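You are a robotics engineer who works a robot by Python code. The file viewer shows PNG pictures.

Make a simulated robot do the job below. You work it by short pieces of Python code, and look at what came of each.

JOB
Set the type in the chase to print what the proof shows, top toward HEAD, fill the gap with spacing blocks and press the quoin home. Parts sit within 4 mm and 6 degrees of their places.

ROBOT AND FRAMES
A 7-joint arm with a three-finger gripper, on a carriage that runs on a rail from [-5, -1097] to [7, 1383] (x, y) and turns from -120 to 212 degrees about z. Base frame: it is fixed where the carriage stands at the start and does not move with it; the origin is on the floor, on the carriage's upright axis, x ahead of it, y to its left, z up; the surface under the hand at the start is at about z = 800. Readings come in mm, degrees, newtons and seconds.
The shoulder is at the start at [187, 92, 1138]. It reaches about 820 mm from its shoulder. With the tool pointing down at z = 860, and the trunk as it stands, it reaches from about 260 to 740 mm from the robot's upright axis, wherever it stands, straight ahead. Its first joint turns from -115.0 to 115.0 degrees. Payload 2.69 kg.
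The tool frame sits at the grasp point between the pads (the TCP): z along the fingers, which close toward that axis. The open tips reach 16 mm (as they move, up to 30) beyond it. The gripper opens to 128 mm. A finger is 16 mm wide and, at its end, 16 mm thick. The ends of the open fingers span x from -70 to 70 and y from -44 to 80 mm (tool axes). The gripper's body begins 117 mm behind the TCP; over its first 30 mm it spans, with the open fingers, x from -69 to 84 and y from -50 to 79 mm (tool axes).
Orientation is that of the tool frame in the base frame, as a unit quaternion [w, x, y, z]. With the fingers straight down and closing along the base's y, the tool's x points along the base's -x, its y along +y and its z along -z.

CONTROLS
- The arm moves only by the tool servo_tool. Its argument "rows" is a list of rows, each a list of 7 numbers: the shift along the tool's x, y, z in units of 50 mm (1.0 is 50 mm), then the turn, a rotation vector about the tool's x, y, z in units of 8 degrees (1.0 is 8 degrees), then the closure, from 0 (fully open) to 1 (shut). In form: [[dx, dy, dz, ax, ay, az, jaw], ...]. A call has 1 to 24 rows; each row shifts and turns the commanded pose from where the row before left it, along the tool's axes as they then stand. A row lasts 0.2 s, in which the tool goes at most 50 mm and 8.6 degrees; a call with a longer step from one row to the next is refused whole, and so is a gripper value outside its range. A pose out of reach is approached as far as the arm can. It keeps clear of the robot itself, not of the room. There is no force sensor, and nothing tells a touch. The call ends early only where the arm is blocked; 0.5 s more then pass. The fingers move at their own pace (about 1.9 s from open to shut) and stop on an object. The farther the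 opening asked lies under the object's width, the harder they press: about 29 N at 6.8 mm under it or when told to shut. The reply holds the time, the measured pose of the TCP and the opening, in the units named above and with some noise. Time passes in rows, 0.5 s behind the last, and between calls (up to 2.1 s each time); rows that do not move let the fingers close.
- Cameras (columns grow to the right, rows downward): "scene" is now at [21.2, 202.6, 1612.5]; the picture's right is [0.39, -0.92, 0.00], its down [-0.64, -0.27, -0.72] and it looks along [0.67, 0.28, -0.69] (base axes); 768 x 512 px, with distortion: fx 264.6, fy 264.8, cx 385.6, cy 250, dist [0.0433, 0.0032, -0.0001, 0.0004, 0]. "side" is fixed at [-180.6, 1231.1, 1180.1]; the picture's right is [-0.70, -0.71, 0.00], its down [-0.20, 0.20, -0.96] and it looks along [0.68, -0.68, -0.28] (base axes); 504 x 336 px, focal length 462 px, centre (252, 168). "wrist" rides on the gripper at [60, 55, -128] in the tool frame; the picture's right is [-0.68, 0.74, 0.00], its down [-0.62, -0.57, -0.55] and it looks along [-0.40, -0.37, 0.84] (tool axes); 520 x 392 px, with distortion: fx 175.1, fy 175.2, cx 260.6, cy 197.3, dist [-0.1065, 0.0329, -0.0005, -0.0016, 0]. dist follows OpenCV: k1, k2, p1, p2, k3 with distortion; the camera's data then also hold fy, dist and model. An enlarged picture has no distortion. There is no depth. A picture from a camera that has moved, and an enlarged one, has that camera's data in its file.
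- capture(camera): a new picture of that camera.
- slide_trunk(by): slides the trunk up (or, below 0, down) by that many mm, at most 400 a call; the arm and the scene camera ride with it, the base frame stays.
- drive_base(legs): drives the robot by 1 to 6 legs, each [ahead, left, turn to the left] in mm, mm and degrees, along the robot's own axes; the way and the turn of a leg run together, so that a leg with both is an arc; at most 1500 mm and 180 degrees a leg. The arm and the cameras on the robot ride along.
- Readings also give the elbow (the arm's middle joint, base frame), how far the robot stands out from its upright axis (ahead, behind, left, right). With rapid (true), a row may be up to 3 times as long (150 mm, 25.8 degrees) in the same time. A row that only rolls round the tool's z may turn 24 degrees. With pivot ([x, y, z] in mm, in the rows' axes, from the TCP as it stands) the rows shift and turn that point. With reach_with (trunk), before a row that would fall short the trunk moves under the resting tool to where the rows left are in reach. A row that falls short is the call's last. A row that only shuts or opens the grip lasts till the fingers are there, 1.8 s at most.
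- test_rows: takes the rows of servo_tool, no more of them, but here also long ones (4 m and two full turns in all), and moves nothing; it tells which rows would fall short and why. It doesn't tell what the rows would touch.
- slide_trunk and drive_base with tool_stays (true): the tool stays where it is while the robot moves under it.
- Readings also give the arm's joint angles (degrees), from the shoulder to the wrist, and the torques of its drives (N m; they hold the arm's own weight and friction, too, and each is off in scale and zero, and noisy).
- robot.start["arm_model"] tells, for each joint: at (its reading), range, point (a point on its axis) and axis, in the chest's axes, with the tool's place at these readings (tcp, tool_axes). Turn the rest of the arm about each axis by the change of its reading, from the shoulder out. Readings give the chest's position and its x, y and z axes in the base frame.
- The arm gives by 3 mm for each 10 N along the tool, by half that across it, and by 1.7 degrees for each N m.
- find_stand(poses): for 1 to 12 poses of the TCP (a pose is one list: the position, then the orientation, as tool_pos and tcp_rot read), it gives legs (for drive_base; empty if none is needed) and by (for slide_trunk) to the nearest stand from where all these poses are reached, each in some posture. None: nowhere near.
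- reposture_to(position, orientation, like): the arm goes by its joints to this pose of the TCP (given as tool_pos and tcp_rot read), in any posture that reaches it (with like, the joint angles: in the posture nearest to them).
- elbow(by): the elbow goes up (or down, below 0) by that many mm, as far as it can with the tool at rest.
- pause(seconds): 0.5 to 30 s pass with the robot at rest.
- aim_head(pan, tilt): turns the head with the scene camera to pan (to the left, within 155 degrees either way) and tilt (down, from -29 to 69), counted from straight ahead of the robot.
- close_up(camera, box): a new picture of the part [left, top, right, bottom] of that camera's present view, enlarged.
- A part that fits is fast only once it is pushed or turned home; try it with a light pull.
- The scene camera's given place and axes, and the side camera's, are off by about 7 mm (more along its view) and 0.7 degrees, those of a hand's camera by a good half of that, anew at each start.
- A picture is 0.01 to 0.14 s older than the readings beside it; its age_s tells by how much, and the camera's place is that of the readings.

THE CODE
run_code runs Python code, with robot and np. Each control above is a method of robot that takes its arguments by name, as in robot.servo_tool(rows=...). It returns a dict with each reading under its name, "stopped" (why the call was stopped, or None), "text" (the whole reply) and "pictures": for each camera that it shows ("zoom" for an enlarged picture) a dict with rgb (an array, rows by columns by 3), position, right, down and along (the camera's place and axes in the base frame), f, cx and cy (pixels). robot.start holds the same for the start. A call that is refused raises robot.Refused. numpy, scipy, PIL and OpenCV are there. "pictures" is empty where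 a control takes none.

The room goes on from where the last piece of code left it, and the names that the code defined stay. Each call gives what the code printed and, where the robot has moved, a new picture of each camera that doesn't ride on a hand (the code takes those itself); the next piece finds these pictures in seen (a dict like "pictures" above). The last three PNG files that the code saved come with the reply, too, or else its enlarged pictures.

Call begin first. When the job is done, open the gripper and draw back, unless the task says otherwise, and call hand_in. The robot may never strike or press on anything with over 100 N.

Request:
begin()

```text
The code runs in /workdir/runs/start0.
t: 0.0
tool_pos: [348.9, 288.8, 1061.6]
tcp_rot: [0.001, 0.0, 1.0, 0.0]
gripper_width: 127.9
joint angles: [-35.9, -14.9, 1.5, 122.8, -17.8, 65.3, 33.0]
joint torques: [-0.09, -0.2, -10.71, -4.68, 0.04, 0.01, -0.02]
elbow: [212.3, 121.1, 1444.0]
trunk travel left (down, up): [-775.0, 215.0]
robot x, y, heading: [2.2, -0.6, -0.1]
stands out: [429.0, 219.0, 1594.0, 1308.0]
chest position: [0.1, 1.9, 1157.6]
chest axes: [[1.0, 0.0, 0.0], [0.0, 1.0, 0.0], [0.0, 0.0, 1.0]]
head pan, tilt: [22.6, 43.9]
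at 0 s; pictures: scene, side
```

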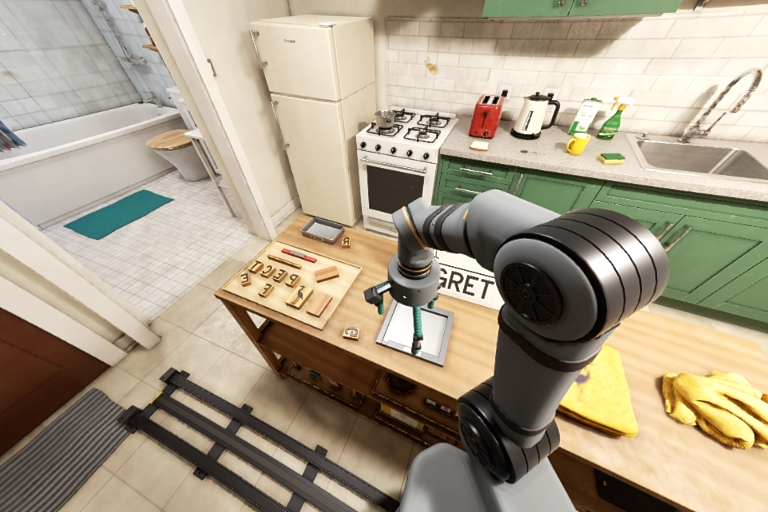

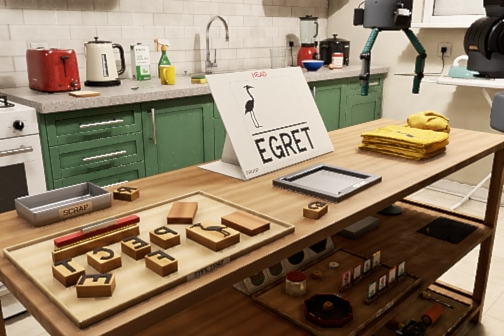

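```python
from PIL import Image
import json
print(robot.start.keys())
print(robot.start['arm_model'])
def save(p,name,scale=1):
    im=Image.fromarray(p['rgb'])
    if scale!=1: im=im.resize((int(im.width*scale),int(im.height*scale)),Image.LANCZOS)
    im.save(name)
r=robot.capture(camera='wrist'); w=r['pictures']['wrist']; save(w,'w.png',2)
print({k:v for k,v in w.items() if k!='rgb'})
r=robot.close_up(camera='side',box=[190,55,390,215]); save(r['pictures']['zoom'],'a.png')
print({k:v for k,v in r['pictures']['zoom'].items() if k!='rgb'})
r=robot.close_up(camera='scene',box=[210,205,380,350]); save(r['pictures']['zoom'],'b.png')
```

```text
dict_keys(['stopped', 'text', 't', 'tool_pos', 'tcp_rot', 'gripper_width', 'joint angles', 'joint torques', 'elbow', 'trunk travel left (down, up)', 'robot x, y, heading', 'stands out', 'chest position', 'chest axes', 'head pan, tilt', 'pictures', 'arm_model'])
{'at': [-35.87, -14.85, 1.5, 122.82, -17.76, 65.28, 32.97], 'range': [[-112.0, 112.0], [-135.0, 135.0], [-18.0, 155.0], [2.0, 147.0], [-164.0, 164.0], [-164.0, 164.0], [-172.0, 172.0]], 'point': [[60.0, 0.0, -100.0], [187.2, 92.0, -20.0], [187.2, 92.0, 0.0], [214.2, 125.0, 286.2], [265.7, 188.0, 273.1], [348.6, 289.3, 183.8], [348.6, 289.3, 113.8]], 'axis': [[0.0, 0.0, -1.0], [0.0, 0.0, -1.0], [-0.7741, 0.6331, 0.0], [-0.7741, 0.6331, 0.0], [0.5228, 0.6393, -0.5638], [-0.4712, 0.7265, -0.5002], [0.0, 0.0, -1.0]], 'slides': [False, False, False, False, False, False, False], 'tcp': [348.6, 289.3, -96.2], 'tool_axes': [[-1.0, 0.0001, 0.0], [0.0001, 1.0, 0.0], [0.0, 0.0, -1.0]]}
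{'position': array([ 287.7,  344.8, 1189.7]), 'right': array([6.760e-01, 7.369e-01, 1.000e-04]), 'down': array([ 0.6153, -0.5645,  0.5502]), 'along': array([ 0.4055, -0.3719, -0.8351]), 'f': 175.1, 'cx': 260.6, 'cy': 197.3, 'fy': 175.2, 'dist': array([-0.1065,  0.0329, -0.0005, -0.0016,  0.    ]), 'model': 'radial', 'age_s': 0.106}
{'position': array([-180.6, 1231.1, 1180.1]), 'right': array([-0.7048, -0.7094,  0.    ]), 'down': array([-0.2004,  0.199 , -0.9593]), 'along': array([ 0.6806, -0.6761, -0.2824]), 'f': 969.3, 'cx': 172.2, 'cy': 237.3, 'age_s': 0.112}
at 0 s; pictures: w.png, a.png, b.png
```

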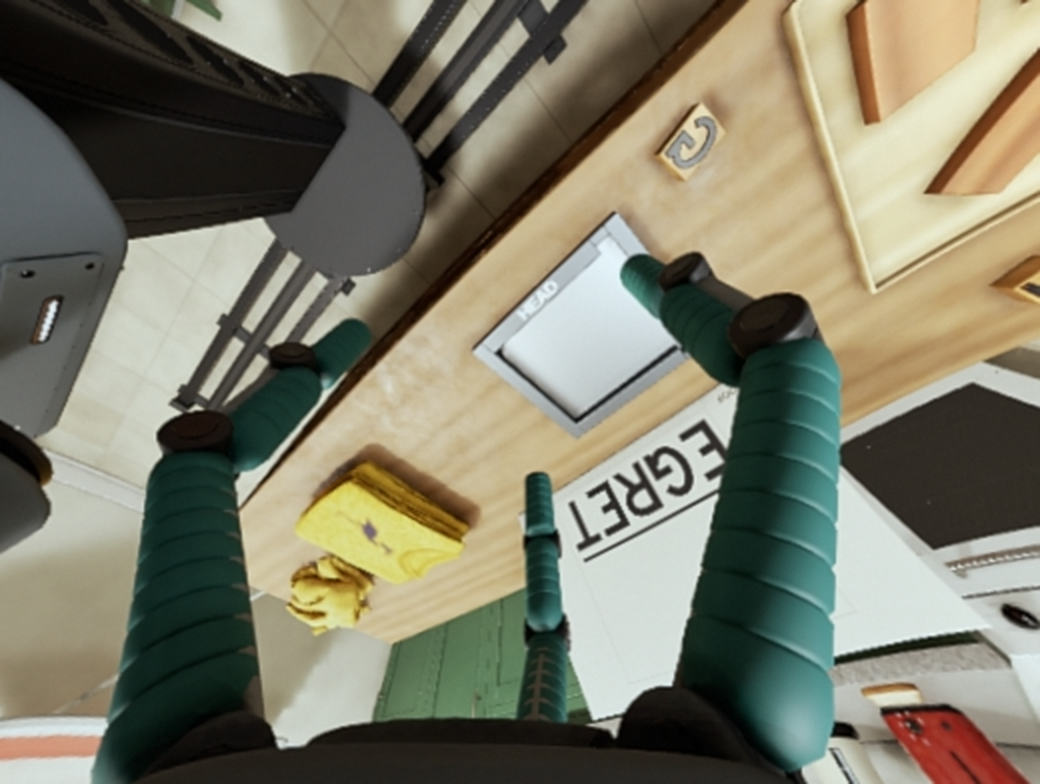

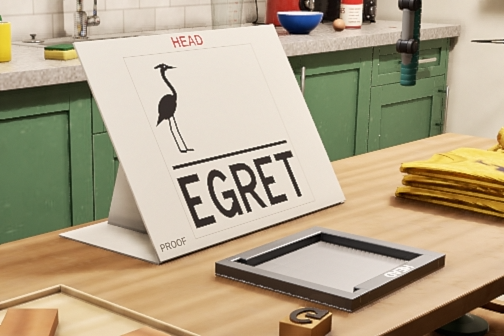

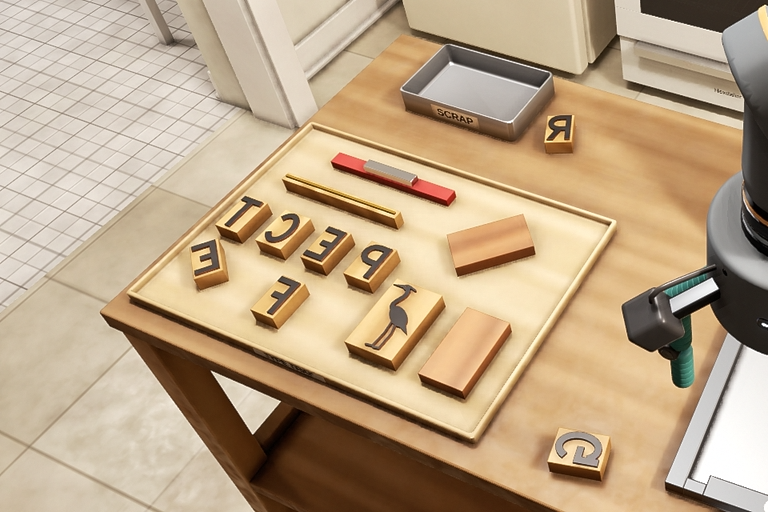

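```python
r=robot.close_up(camera='side',box=[200,60,340,185]); save(r['pictures']['zoom'],'a.png',2)
r=robot.close_up(camera='side',box=[0,170,300,336]); save(r['pictures']['zoom'],'b.png',2)
r=robot.close_up(camera='wrist',box=[220,90,360,230]); save(r['pictures']['zoom'],'c.png',2)
```

```text
at 0 s; pictures: a.png, b.png, c.png
```

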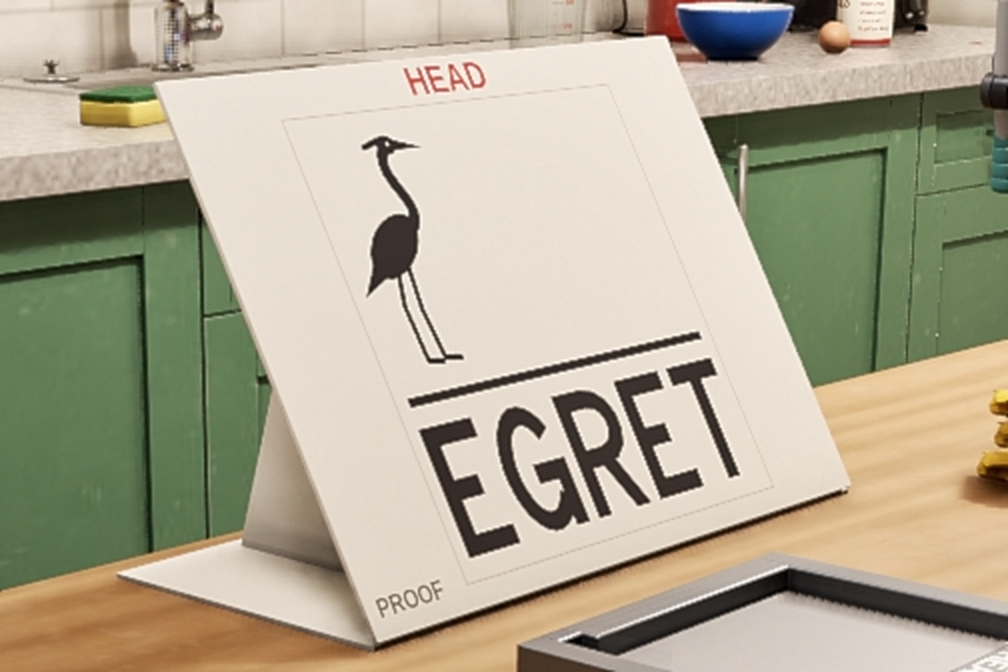

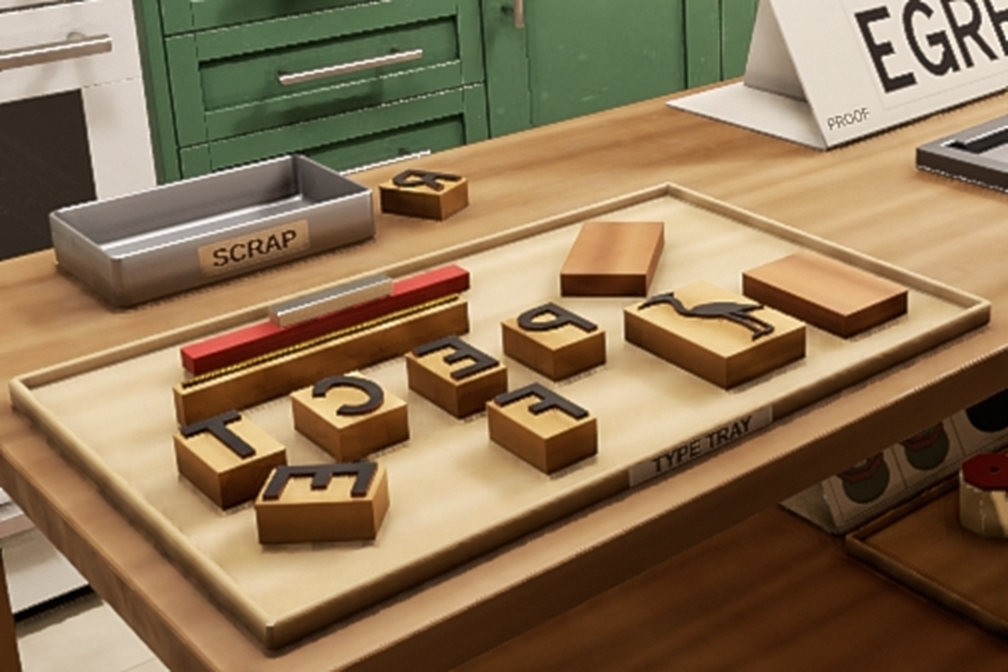

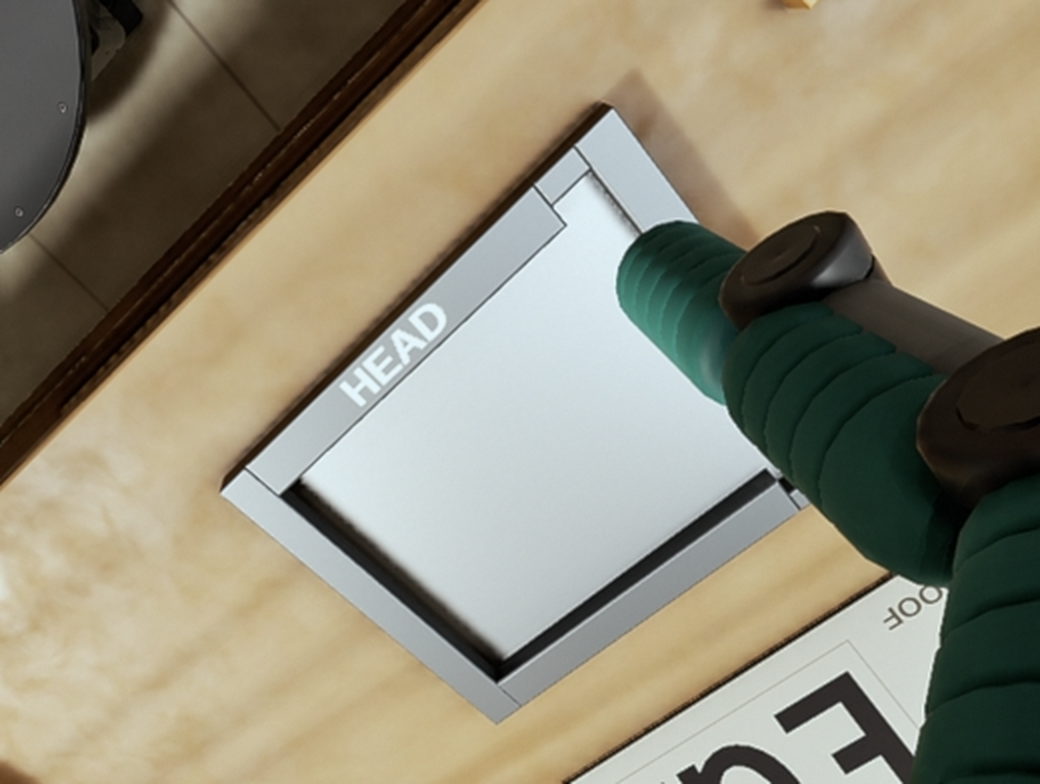

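```python
import cv2
from scipy.spatial.transform import Rotation as Rot
from PIL import ImageDraw
def q2R(q): return Rot.from_quat([q[1],q[2],q[3],q[0]]).as_matrix()
def R2q(R):
    x,y,z,w=Rot.from_matrix(R).as_quat(); return [w,x,y,z]
def camR(p): return np.array([p['right'],p['down'],p['along']],float)
def proj(p,P):
    P=np.asarray(P,float); c=(P-np.array(p['position']))@camR(p).T
    x=c[...,0]/c[...,2]; y=c[...,1]/c[...,2]
    if p.get('dist') is not None:
        k1,k2,p1,p2,k3=p['dist']; r2=x*x+y*y; d=1+k1*r2+k2*r2*r2+k3*r2**3
        x,y=x*d+2*p1*x*y+p2*(r2+2*x*x), y*d+p1*(r2+2*y*y)+2*p2*x*y
    return np.stack([p['f']*x+p['cx'],p.get('fy',p['f'])*y+p['cy']],-1)
def ray(p,uv):
    uv=np.atleast_2d(np.asarray(uv,float))
    if p.get('dist') is not None:
        K=np.array([[p['f'],0,p['cx']],[0,p.get('fy',p['f']),p['cy']],[0,0,1]])
        n=cv2.undistortPoints(uv.reshape(-1,1,2),K,np.array(p['dist'])).reshape(-1,2)
    else: n=(uv-[p['cx'],p['cy']])/p['f']
    d=np.c_[n,np.ones(len(n))]@camR(p); return d/np.linalg.norm(d,axis=1)[:,None]
def back(p,uv,z):
    d=ray(p,uv); o=np.array(p['position']); return o+d*((z-o[2])/d[:,2])[:,None]
def ortho(p,x0,x1,y0,y1,z,s=3,grid=20,name=None):
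    # image up = +x, image left = +y
    H=int((x1-x0)*s); W=int((y1-y0)*s)
    X=x1-(np.arange(H)+.5)/s; Y=y1-(np.arange(W)+.5)/s
    XX,YY=np.meshgrid(X,Y,indexing='ij')
    uv=proj(p,np.stack([XX,YY,np.full_like(XX,z)],-1)).astype(np.float32)
    im=cv2.remap(p['rgb'],uv[...,0]-.5,uv[...,1]-.5,cv2.INTER_CUBIC)
    if name:
        I=Image.fromarray(im); d=ImageDraw.Draw(I,'RGBA')
        if grid:
            for x in np.arange(np.ceil(x0/grid)*grid,x1,grid):
                d.line([(0,(x1-x)*s),(W,(x1-x)*s)],fill=(0,0,255,60)); d.text((2,(x1-x)*s),str(int(x)),fill=(0,0,255,255))
            for y in np.arange(np.ceil(y0/grid)*grid,y1,grid):
                d.line([((y1-y)*s,0),((y1-y)*s,H)],fill=(0,0,255,60)); d.text(((y1-y)*s+2,2),str(int(y)),fill=(0,0,255,255))
        I.save(name)
    return im
r=robot.close_up(camera='scene',box=[210,205,380,350]); ps=r['pictures']['zoom']
ortho(ps,250,750,450,1050,815,s=2,grid=50,name='a.png')
ortho(w,250,650,150,650,815,s=2,grid=50,name='b.png')
print(r['text'])
```

```text
3.55 times; it has an f, cx and cy of its own
at 0 s; pictures: a.png, b.png
```

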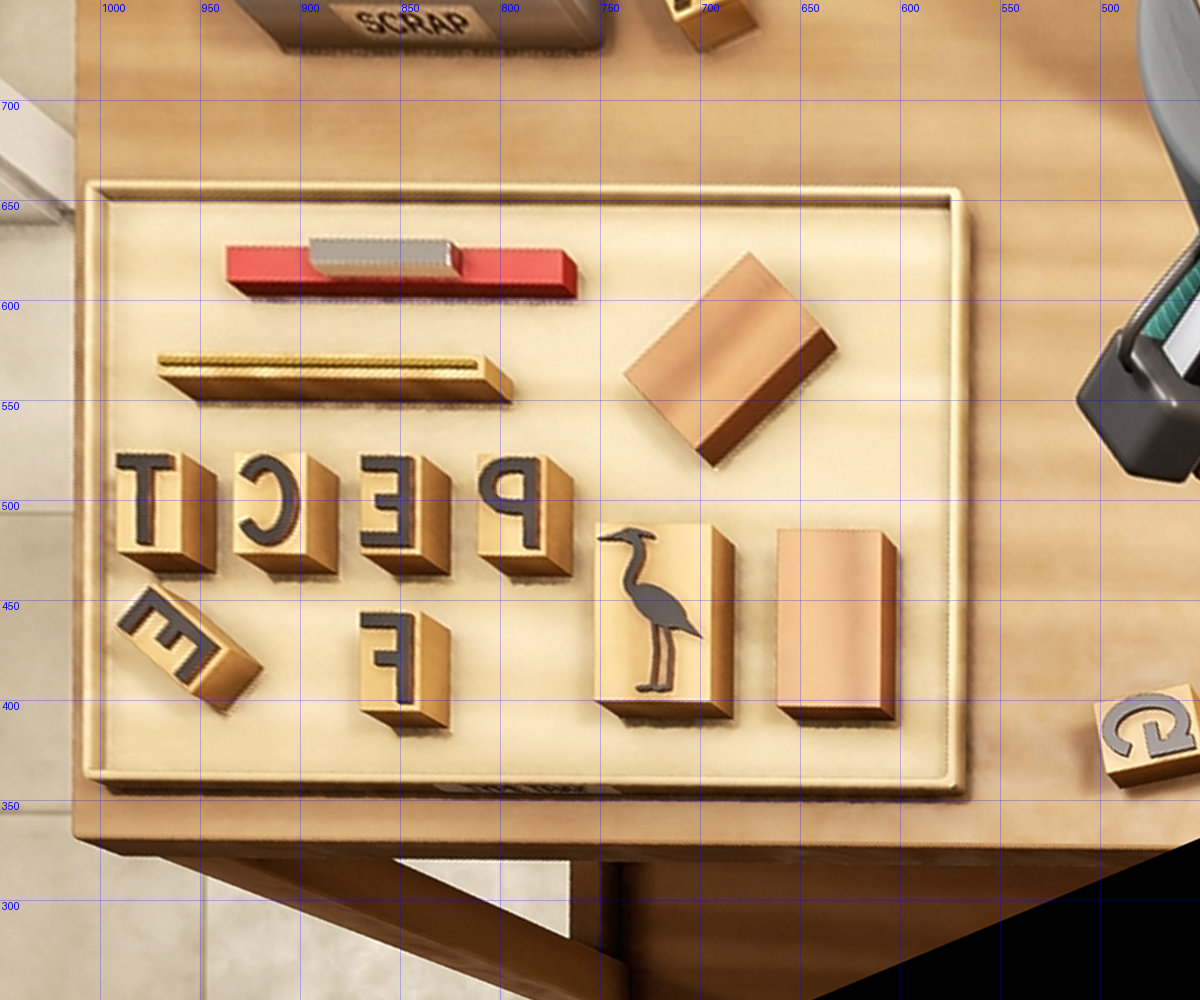

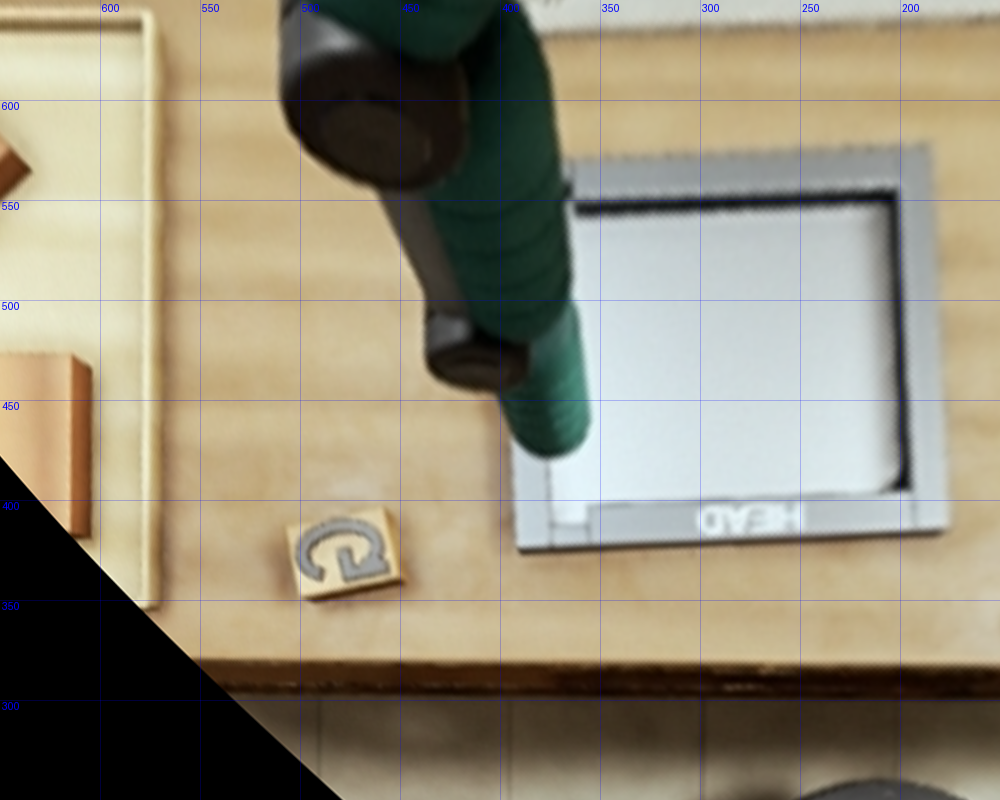

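```python
state={}
def upd(r):
    if 'tool_pos' in r:
        state['p']=np.array(r['tool_pos'],float); state['R']=q2R(r['tcp_rot']); state['w']=r['gripper_width']; state['r']=r
    return r
r=upd(robot.drive_base(legs=[[0,520,0]])); print(r['text'])
```

```text
t: 3.2
tool_pos: [349.3, 818.3, 1062.6]
tcp_rot: [0.001, -0.003, 1.0, 0.0]
gripper_width: 127.9
joint angles: [-35.9, -14.8, 1.5, 122.8, -17.8, 65.3, 33.0]
joint torques: [0.14, -0.29, -10.7, -4.67, 0.19, -0.13, -0.05]
elbow: [218.6, 652.9, 1442.9]
trunk travel left (down, up): [-775.0, 215.0]
robot x, y, heading: [-1.1, 525.8, 0.2]
stands out: [429.0, 219.0, 1066.0, 1837.0]
chest position: [2.6, 527.2, 1158.2]
chest axes: [[1.0, 0.0056, 0.0002], [-0.0056, 1.0, 0.001], [-0.0002, -0.001, 1.0]]
head pan, tilt: [22.6, 43.9]
at 3 s; pictures: scene, side
```

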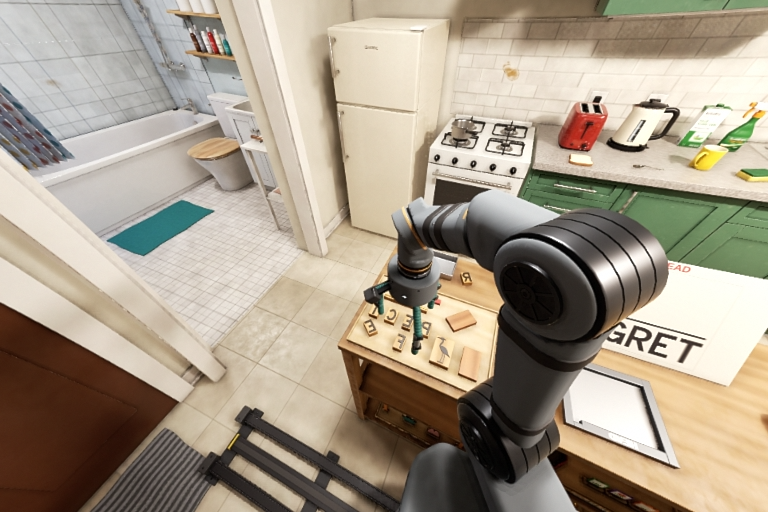

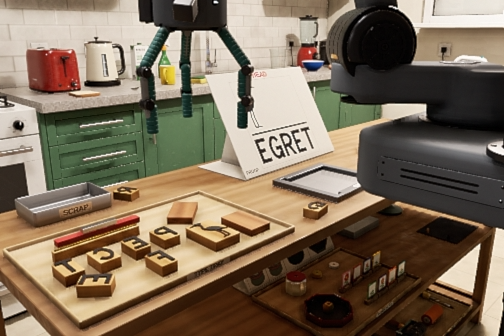

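```python
ims=[];gp={}
for j in [0,0.4,0.6,0.75,0.9,1.0]:
    r=upd(robot.servo_tool(rows=[[0,0,0,0,0,0,j]]))
    z=robot.close_up(camera='side',box=[125,20,275,160])['pictures']['zoom']
    wv=robot.capture(camera='wrist')['pictures']['wrist']
    gp[j]=(r,z,wv)
    print(j,r['gripper_width'],r['tool_pos'],r['tcp_rot'],r['t'])
    ims.append(z['rgb'])
print(ims[0].shape)
Image.fromarray(np.vstack([np.hstack(ims[:3]),np.hstack(ims[3:])])).save('a.png')
ws=[gp[j][2]['rgb'] for j in gp]
Image.fromarray(np.vstack([np.hstack(ws[:3]),np.hstack(ws[3:])])).save('b.png')
```

```text
0 127.9 [349.7, 820.4, 1061.4] [0.001, -0.003, 1.0, 0.0] 3.4
0.4 76.6 [349.6, 820.1, 1061.6] [0.001, -0.003, 1.0, 0.0] 4.6
0.6 51.0 [349.6, 820.1, 1061.6] [0.001, -0.003, 1.0, 0.0] 5.4
0.75 32.0 [349.6, 820.1, 1061.6] [0.001, -0.003, 1.0, 0.0] 6.2
0.9 13.0 [349.6, 820.1, 1061.6] [0.001, -0.003, 1.0, 0.0] 7.0
1.0 2.5 [349.6, 820.1, 1061.6] [0.001, -0.003, 1.0, 0.0] 7.6
(336, 504, 3)
at 8 s; pictures: scene, side, a.png, b.png
```

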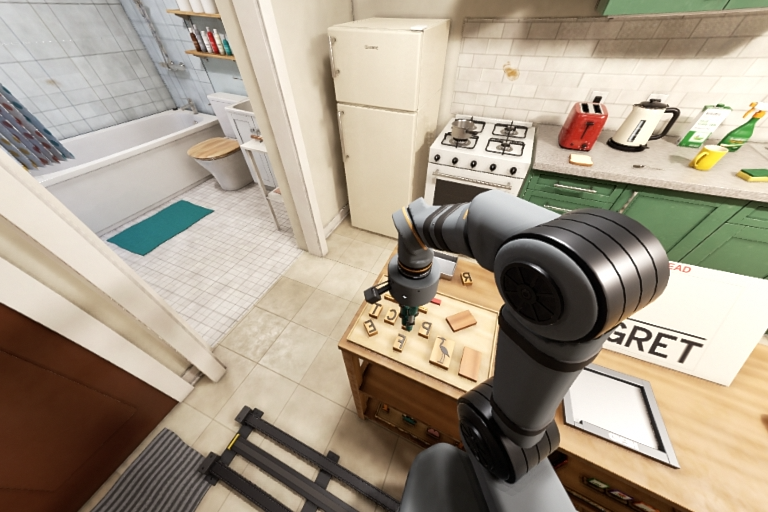

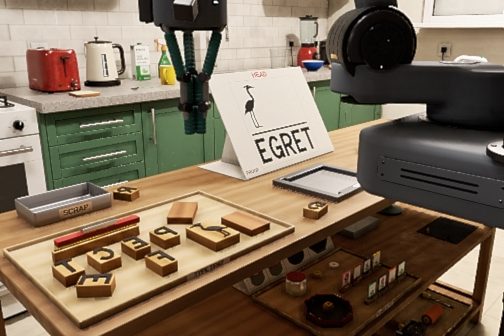

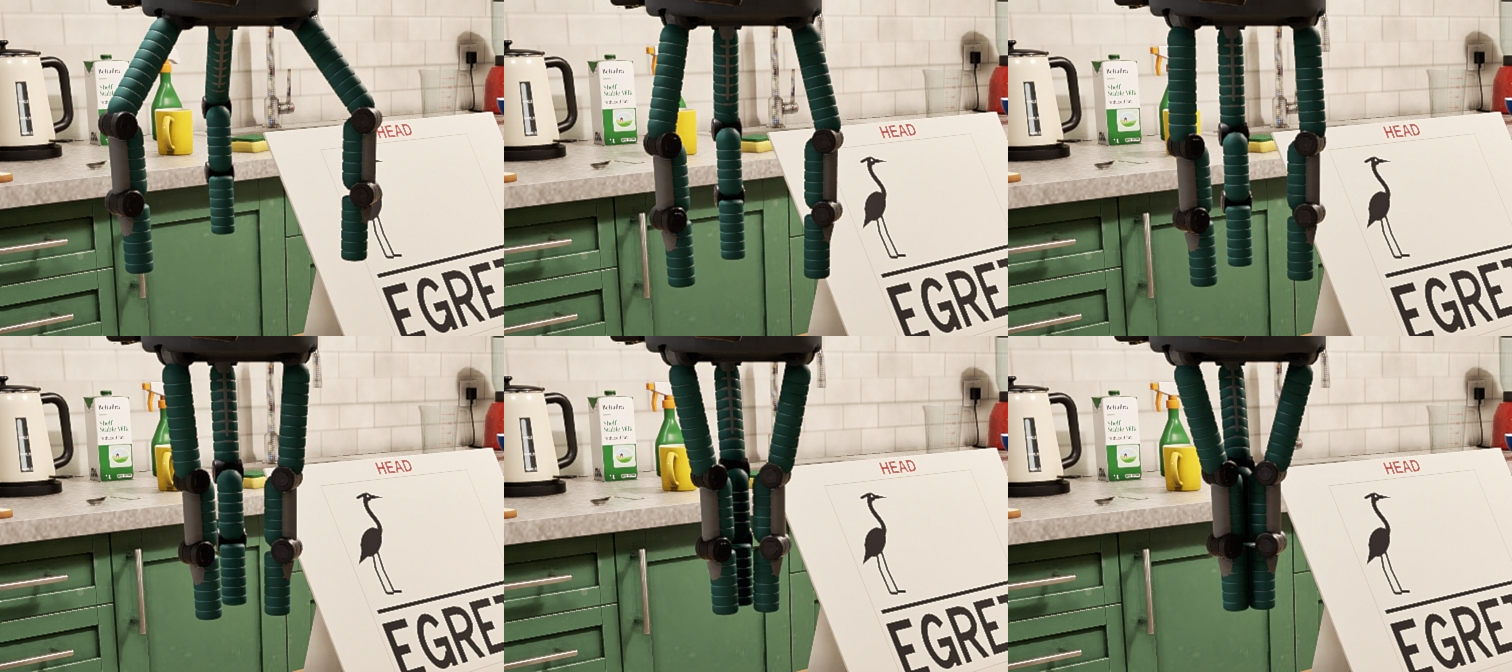

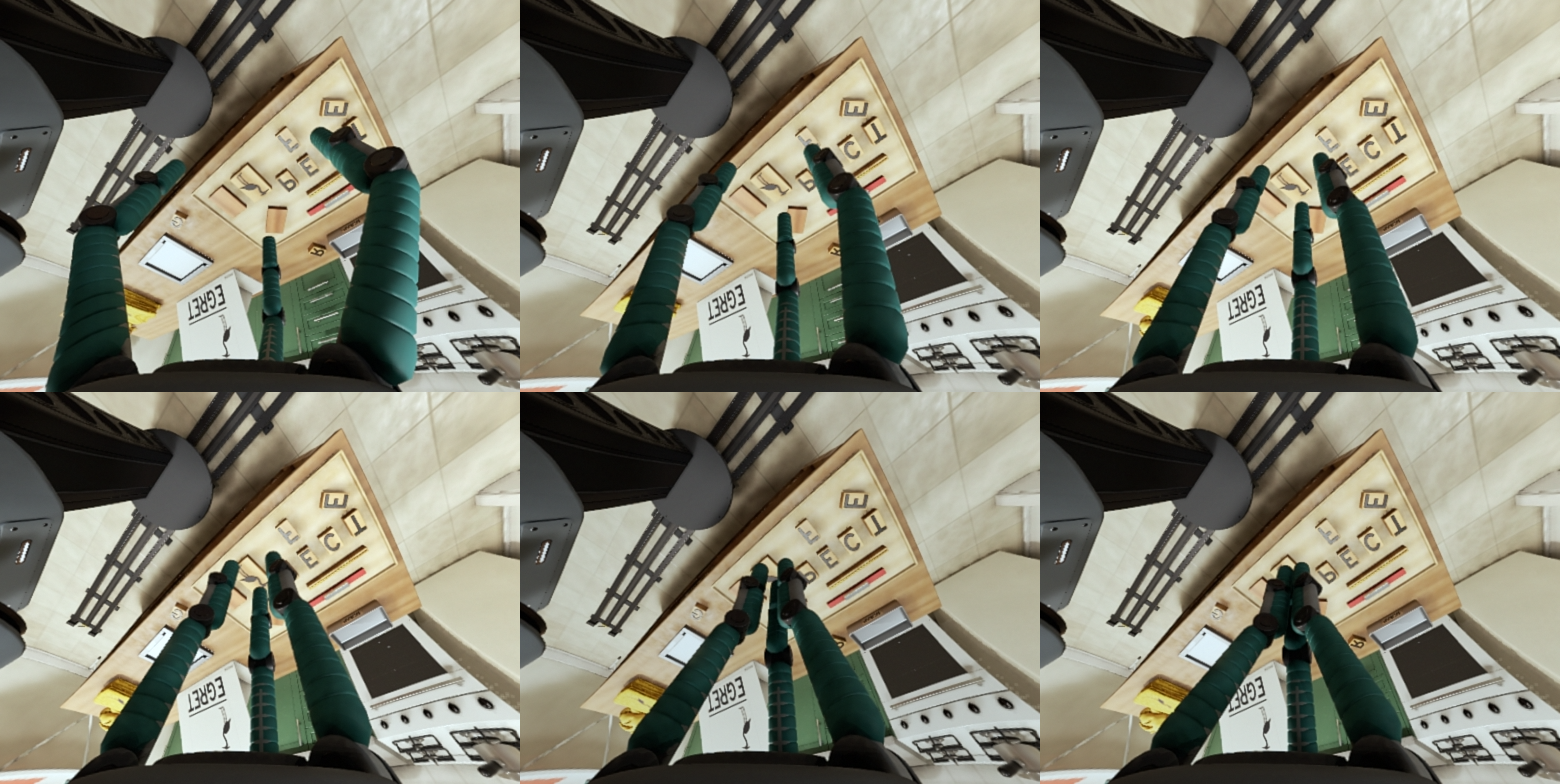

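```python
R0=np.diag([-1.,1.,-1.])
def Rz(a): return Rot.from_euler('z',a,degrees=True).as_matrix()
def RY(psi): return Rz(psi)@R0
def yaw_of(R):
    M=R@R0.T; return np.degrees(np.arctan2(M[1,0]-M[0,1],M[0,0]+M[1,1]))
state['jaw']=1.0
def w2j(w): return float(np.clip(1-w/127.9,0,1))
def mkrows(p0,Ra,p1,Rb,jaw,step=40,astep=8,rv=None):
    if rv is None: rv=Rot.from_matrix(Ra.T@Rb).as_rotvec(degrees=True)
    d=np.asarray(p1,float)-p0
    n=max(1,int(np.ceil(max(np.linalg.norm(d)/step,np.linalg.norm(rv)/astep))))
    rows=[];R=Ra.copy(); dR=Rot.from_rotvec(rv/n,degrees=True).as_matrix()
    for i in range(n):
        rows.append([*map(float,R.T@d/n/50),*map(float,rv/n/8),float(jaw)]); R=R@dR
    return rows
def send(rows):
    for i in range(0,len(rows),24):
        r=upd(robot.servo_tool(rows=rows[i:i+24]))
        if r['stopped']:
            print('STOPPED',r['stopped']); return r
    return r
def show(tag=''):
    R=state['R']; r=state['r']
    print(tag,'p',state['p'],'yaw %.1f tilt %.1f'%(yaw_of(R),np.degrees(np.arccos(min(1,-R[2,2])))),'w',state['w'],'J',r['joint angles'])
def goto(p,psi=None,jaw=None,step=40,astep=8,R=None,fix=0,test=False,tol=0.35):
    if jaw is not None and not test: state['jaw']=jaw
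    if R is None: R=RY(psi) if psi is not None else RY(yaw_of(state['R']))
    rows=mkrows(state['p'],state['R'],p,R,state['jaw'],step,astep)
    if test:
        print(robot.test_rows(rows=mkrows(state['p'],state['R'],p,R,state['jaw'],200,30))['text']); return
    r=send(rows)
    for k in range(fix):
        if r['stopped']: break
        e=np.linalg.norm(state['p']-p); a=np.linalg.norm(Rot.from_matrix(state['R'].T@R).as_rotvec(degrees=True))
        if e<tol and a<0.25: break
        r=send(mkrows(state['p'],state['R'],p,R,state['jaw'],step,astep))
    return r
def grip(j):
    state['jaw']=j; return send([[0,0,0,0,0,0,float(j)]])
grip(0)
goto([450,780,960],0); show()
goto([450,780,920],0); show()
r=robot.capture(camera='wrist'); w=r['pictures']['wrist']; save(w,'w.png',2); print(r['text'])
r=robot.close_up(camera='wrist',box=[160,40,400,221]); print(r.keys(), r['text']); z=r['pictures']['zoom']; save(z,'a.png',2); print({k:v for k,v in z.items() if k!='rgb'}, z['rgb'].shape)
```

```text
p [450.5 781.8 956.9] yaw -0.1 tilt 0.3 w 128.0 J [-25.9, -10.3, 23.3, 121.4, -10.6, 41.2, 25.9]
 p [451.5 780.7 922. ] yaw -0.2 tilt 0.2 w 128.0 J [-25.9, -10.0, 28.9, 123.6, -8.3, 32.0, 28.4]
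taken
dict_keys(['stopped', 'text', '1.98 times; it has an f, cx and cy of its own', 'pictures']) 1.98 times; it has an f, cx and cy of its own
{'position': array([ 390.6,  836.1, 1050.3]), 'right': array([ 0.6783,  0.7347, -0.0019]), 'down': array([ 0.6147, -0.5661,  0.5492]), 'along': array([ 0.4025, -0.3737, -0.8356]), 'f': 347.1, 'cx': 216.0, 'cy': 341.2, 'age_s': 0.109} (392, 520, 3)
at 11 s; pictures: scene, side, w.png, a.png
```

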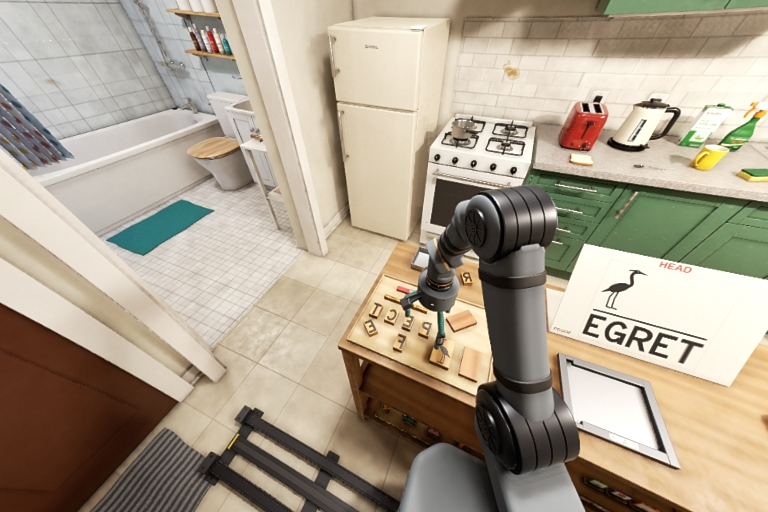

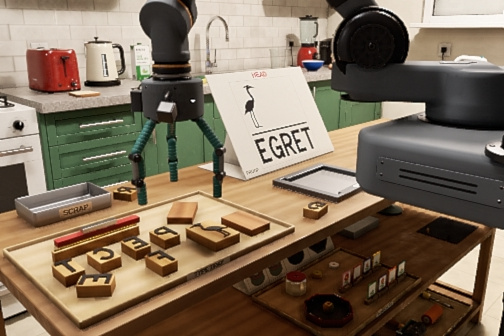

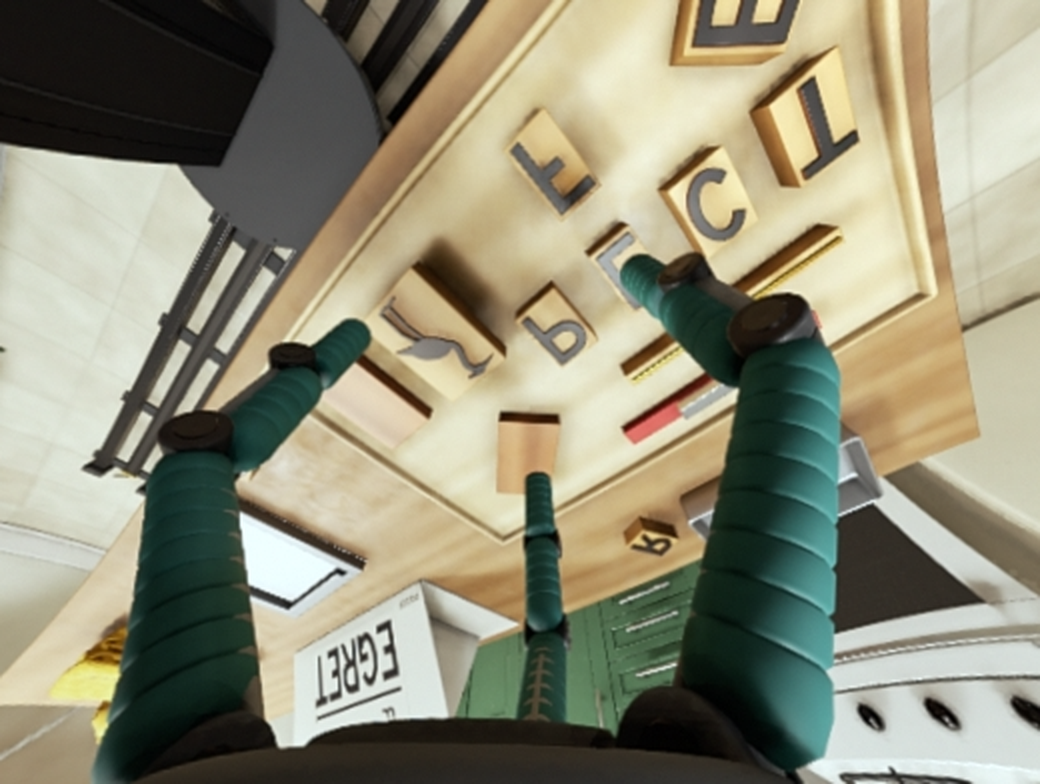

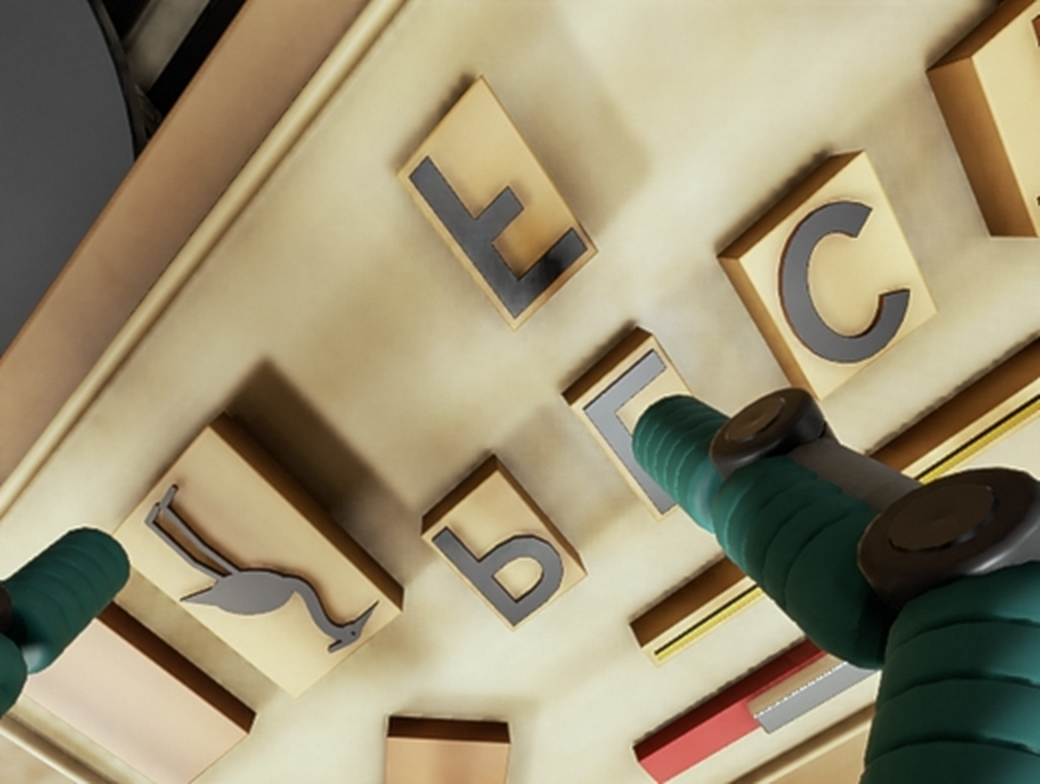

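```python
upd(robot.pause(seconds=1)); show('pause')
send([[0,0,0,0,0,0,0]]*2); show('zero')
send([[0,0,-0.2,0,0,0,0]]); show('up10')
send([[0,0,0,0,0,0,0]]*2); show('zero')
send([[0,0,0.2,0,0,0,0]]); show('down10')
send([[0,0,0,0,0,0,0]]*2); show('zero')
send([[0,0.02,0,0,0,0,0]]); show('y+1')
send([[0,0.02,0,0,0,0,0]]); show('y+1')
send([[0,-0.04,0,0,0,0,0]]); show('y-2')
send([[0.02,0,0,0,0,0,0]]); show('x-1')
send([[0.02,0,0,0,0,0,0]]); show('x-1')
send([[-0.04,0,0,0,0,0,0]]); show('x+2')
print(state['r']['text'])
```

```text
pause p [451.5 780.6 922.4] yaw -0.1 tilt 0.1 w 128.0 J [-25.9, -10.1, 28.7, 123.8, -8.3, 31.9, 28.5]
zero p [451.5 780.6 922.3] yaw -0.1 tilt 0.1 w 128.0 J [-25.9, -10.1, 28.7, 123.8, -8.3, 31.9, 28.5]
up10 p [450.7 780.1 932.3] yaw -0.1 tilt 0.1 w 128.0 J [-25.8, -10.1, 27.0, 123.4, -8.9, 34.3, 27.8]
zero p [450.8 780.3 932.2] yaw -0.1 tilt 0.1 w 128.0 J [-25.8, -10.1, 27.1, 123.4, -8.9, 34.4, 27.8]
down10 p [450.5 779.6 922.6] yaw -0.1 tilt 0.1 w 128.0 J [-25.8, -10.1, 28.6, 124.1, -8.2, 31.7, 28.4]
zero p [450.3 779.7 922.7] yaw -0.1 tilt 0.1 w 128.0 J [-25.8, -10.1, 28.6, 124.1, -8.2, 31.7, 28.4]
y+1 p [450.6 779.1 923. ] yaw -0.1 tilt 0.1 w 128.0 J [-25.9, -10.1, 28.6, 124.1, -8.2, 31.7, 28.6]
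y+1 p [450.3 780.9 922.1] yaw -0.1 tilt 0.1 w 128.0 J [-26.0, -10.1, 28.7, 123.9, -8.3, 31.9, 28.6]
y-2 p [449.3 778.5 923. ] yaw -0.1 tilt 0.1 w 128.0 J [-25.9, -10.1, 28.5, 124.4, -8.2, 31.5, 28.6]
x-1 p [448.5 779.1 922.4] yaw -0.1 tilt 0.1 w 128.0 J [-25.9, -10.1, 28.3, 124.7, -8.1, 31.3, 28.7]
x-1 p [445.9 776.  924.3] yaw -0.1 tilt 0.1 w 128.0 J [-25.9, -10.2, 28.0, 124.9, -8.2, 31.4, 28.7]
x+2 p [449.5 777.3 923.3] yaw 0.0 tilt 0.1 w 128.0 J [-25.8, -10.1, 28.3, 124.4, -8.3, 31.7, 28.4]
t: 18.3
tool_pos: [449.5, 777.3, 923.3]
tcp_rot: [0.0, 0.0, 1.0, -0.001]
gripper_width: 128.0
joint angles: [-25.8, -10.1, 28.3, 124.4, -8.3, 31.7, 28.4]
joint torques: [0.23, -0.02, -16.17, -3.4, 0.15, 0.1, -0.08]
elbow: [338.0, 698.0, 1393.1]
joints allow a turn about the tool's z of: [160.0, -210.0]
trunk travel left (down, up): [-775.0, 215.0]
robot x, y, heading: [1.6, 525.0, 0.5]
stands out: [529.0, 219.0, 1065.0, 1837.0]
chest position: [1.8, 530.0, 1157.5]
chest axes: [[1.0, 0.0056, -0.0001], [-0.0056, 1.0, 0.0], [0.0001, 0.0, 1.0]]
head pan, tilt: [22.6, 43.9]
at 18 s; pictures: scene, side
```

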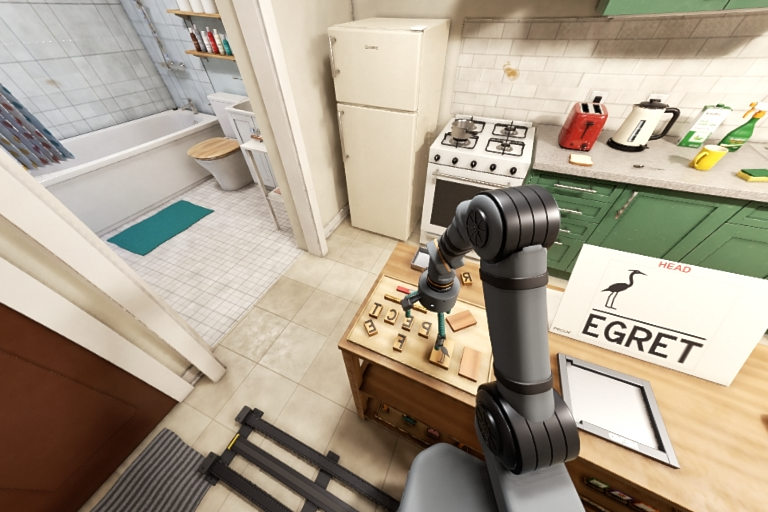

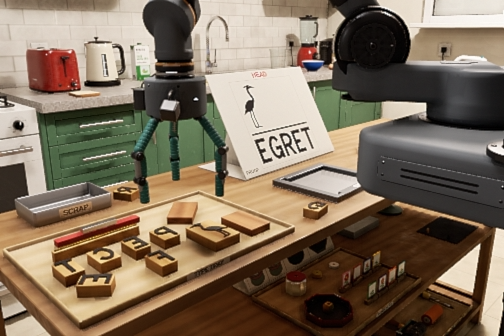

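```python
def zoom(box,cam='wrist'): return robot.close_up(camera=cam,box=[float(b) for b in box])['pictures']['zoom']
def gray(im): return cv2.cvtColor(im,cv2.COLOR_RGB2GRAY).astype(np.float32)
ref=None
for i,d in enumerate([0,0.02,-0.02,0.02,-0.02,0.1,-0.1,0.1,-0.1,0,0,0.02,0.02,0.02,0.02]):
    send([[d,0,0,0,0,0,0]])
    z=zoom([235,45,325,113])
    o=gray(ortho(z,385,450,825,880,826,s=6))
    if ref is None: ref=o[40:-40,40:-40]
    m=cv2.matchTemplate(o,ref,cv2.TM_CCOEFF_NORMED); iy,ix=np.unravel_index(m.argmax(),m.shape)
    print(d*50,state['p'],state['r']['tcp_rot'],'cam',z['position'],'apparent shift',(-(iy-40)/6).round(2),(-(ix-40)/6).round(2),m.max().round(2))
Image.fromarray(o.astype(np.uint8)).save('a.png')
```

```text
0 [449.4 777.2 923.4] [0.0, 0.001, 1.0, -0.001] cam [ 388.5  833.9 1052.4] apparent shift 0.0 0.0 1.0
1.0 [448.2 779.  922.9] [0.0, 0.001, 1.0, -0.001] cam [ 388.1  834.3 1051.6] apparent shift -0.17 0.5 0.98
-1.0 [448.8 776.5 923.6] [0.0, 0.001, 1.0, -0.001] cam [ 387.4  833.6 1051. ] apparent shift -0.17 0.67 0.96
1.0 [447.5 779.  923.7] [0.0, 0.001, 1.0, -0.001] cam [ 387.9  834.9 1051.2] apparent shift -0.17 1.67 0.97
-1.0 [449.2 780.1 923.6] [0.0, 0.001, 1.0, -0.001] cam [ 388.   834.3 1050.3] apparent shift -1.17 0.17 0.95
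5.0 [444.3 778.9 923.5] [0.001, 0.001, 1.0, -0.001] cam [ 383.   833.6 1050.9] apparent shift -2.83 2.5 0.86
-5.0 [449.5 778.6 922.7] [0.0, 0.0, 1.0, -0.001] cam [ 389.2  835.2 1051.2] apparent shift 0.17 0.83 0.97
5.0 [442.8 778.9 923.3] [0.001, 0.001, 1.0, -0.001] cam [ 382.4  834.2 1051. ] apparent shift -3.33 3.0 0.85
-5.0 [449.4 778.7 921.5] [-0.001, 0.0, 1.0, -0.001] cam [ 389.1  834.  1049.2] apparent shift 0.83 1.0 0.96
0 [449.3 778.7 921.7] [0.0, 0.001, 1.0, -0.001] cam [ 388.8  833.9 1049.4] apparent shift 0.67 0.83 0.96
0 [449.1 778.7 921.7] [0.0, 0.001, 1.0, -0.001] cam [ 388.7  834.  1049.4] apparent shift 0.5 0.83 0.96
1.0 [448.3 778.9 923.4] [0.0, 0.001, 1.0, -0.001] cam [ 387.3  833.3 1051.1] apparent shift -0.67 -0.33 0.95
1.0 [446.4 778.7 923.5] [0.0, 0.001, 1.0, -0.001] cam [ 386.2  833.2 1050.3] apparent shift -2.5 -0.5 0.94
1.0 [446.  779.8 923.1] [0.0, 0.001, 1.0, -0.001] cam [ 385.7  834.8 1050.9] apparent shift -2.5 1.17 0.93
1.0 [445.2 778.5 923.3] [0.0, 0.001, 1.0, -0.001] cam [ 385.1  834.3 1050.6] apparent shift -2.33 1.5 0.9
at 26 s; pictures: scene, side, a.png
```

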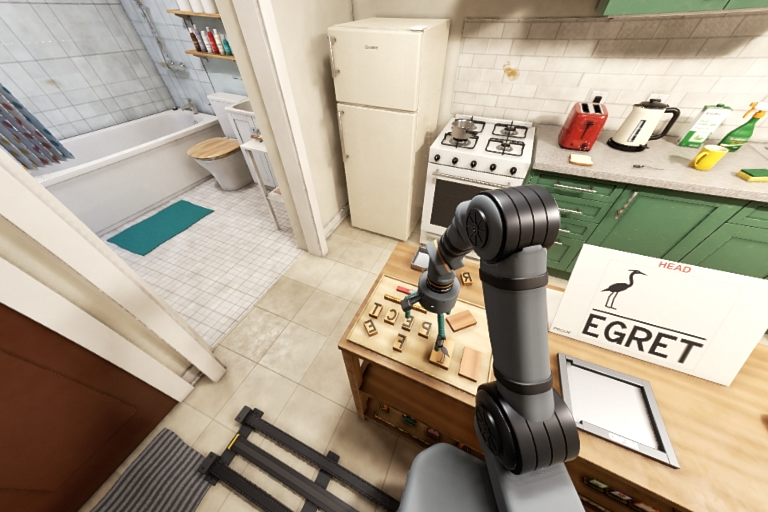

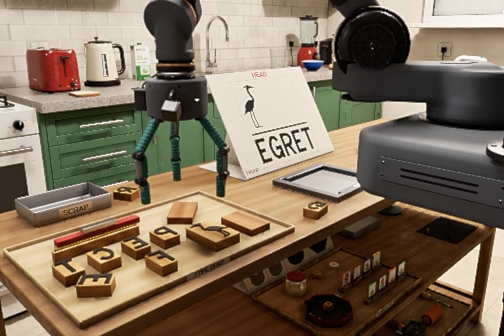

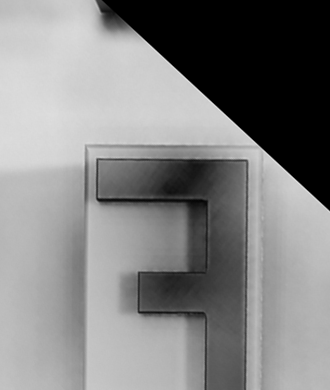

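```python
import time
t0=time.time()
send([[-0.08,0,0,0,0,0,0]])
res=[]
refs=None
for d in [(1,0,0),(-1,0,0),(0,1,0),(0,-1,0),(0,0,1),(0,0,-1),(1,0,0),(-1,0,0),(0,1,0),(0,-1,0)]:
    d=np.array(d)*0.3
    send([[*map(float,d),0,0,0,0],[0]*7,[*map(float,-d/2),0,0,0,0],[*map(float,-d/2),0,0,0,0]])
    z=zoom([235,45,325,113]); s=zoom([120,150,240,230],'side')
    res.append((d,state['p'].copy(),z,s))
def shift(a,b,box):
    x0,y0,x1,y1=box
    m=cv2.matchTemplate(gray(b),gray(a)[y0:y1,x0:x1],cv2.TM_CCOEFF_NORMED); iy,ix=np.unravel_index(m.argmax(),m.shape)
    def sub(l,c,r): return 0.5*(l-r)/(l-2*c+r)
    return np.array([ix-x0+sub(*m[iy,ix-1:ix+2]),iy-y0+sub(*m[iy-1:iy+2,ix])]),m.max()
for d,p,z,s in res:
    a,c=shift(res[0][2]['rgb'],z['rgb'],(130,40,400,330)); b,c2=shift(res[0][3]['rgb'],s['rgb'],(70,110,130,230))
    print(d*50,p,z['position'],'wrist mm',(a*230/z['f']).round(2),'side mm',(b*760/s['f']).round(2),round(c,2),round(c2,2))
save(res[0][2],'a.png');save(res[0][3],'b.png')
print(time.time()-t0)
```

```text
[15.  0.  0.] [449.6 777.3 922.6] [ 388.8  832.1 1050.4] wrist mm [ 0. -0.] side mm [0. 0.] 1.0 1.0
[-15.   0.   0.] [447.5 778.4 924. ] [ 387.1  833.8 1050.2] wrist mm [0.45 1.01] side mm [0.44 0.03] 0.99 0.99
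[ 0. 15.  0.] [447.3 779.2 923.2] [ 388.   833.  1050.7] wrist mm [-1.09  2.25] side mm [-0.89  0.38] 0.99 0.99
[  0. -15.   0.] [448.4 776.9 923.3] [ 388.7  833.1 1051. ] wrist mm [-0.53 -0.21] side mm [-0.51  0.11] 1.0 0.99
[ 0.  0. 15.] [449.8 777.3 923.7] [ 388.2  832.5 1050.2] wrist mm [ 0.89 -1.35] side mm [ 0.99 -0.19] 0.99 0.97
[  0.   0. -15.] [449.9 775.9 923.8] [ 389.8  832.1 1051. ] wrist mm [-0.12 -1.57] side mm [ 0.01 -1.06] 0.99 0.98
[15.  0.  0.] [448.1 776.3 924.2] [ 388.1  833.5 1051.6] wrist mm [ 0.91 -0.1 ] side mm [ 0.67 -0.06] 0.99 0.99
[-15.   0.   0.] [448.8 778.  922.9] [ 387.2  833.3 1049.5] wrist mm [-0.88  0.07] side mm [-0.46  0.34] 0.99 0.99
[ 0. 15.  0.] [448.7 777.6 922.8] [ 387.2  832.8 1049.6] wrist mm [-0.57  1.01] side mm [-0.42  0.68] 1.0 0.99
[  0. -15.   0.] [448.9 778.1 922.8] [ 387.5  833.5 1049.4] wrist mm [-0.94  0.7 ] side mm [-0.94  0.8 ] 0.99 0.98
20.996423482894897
at 39 s; pictures: scene, side, a.png, b.png
```

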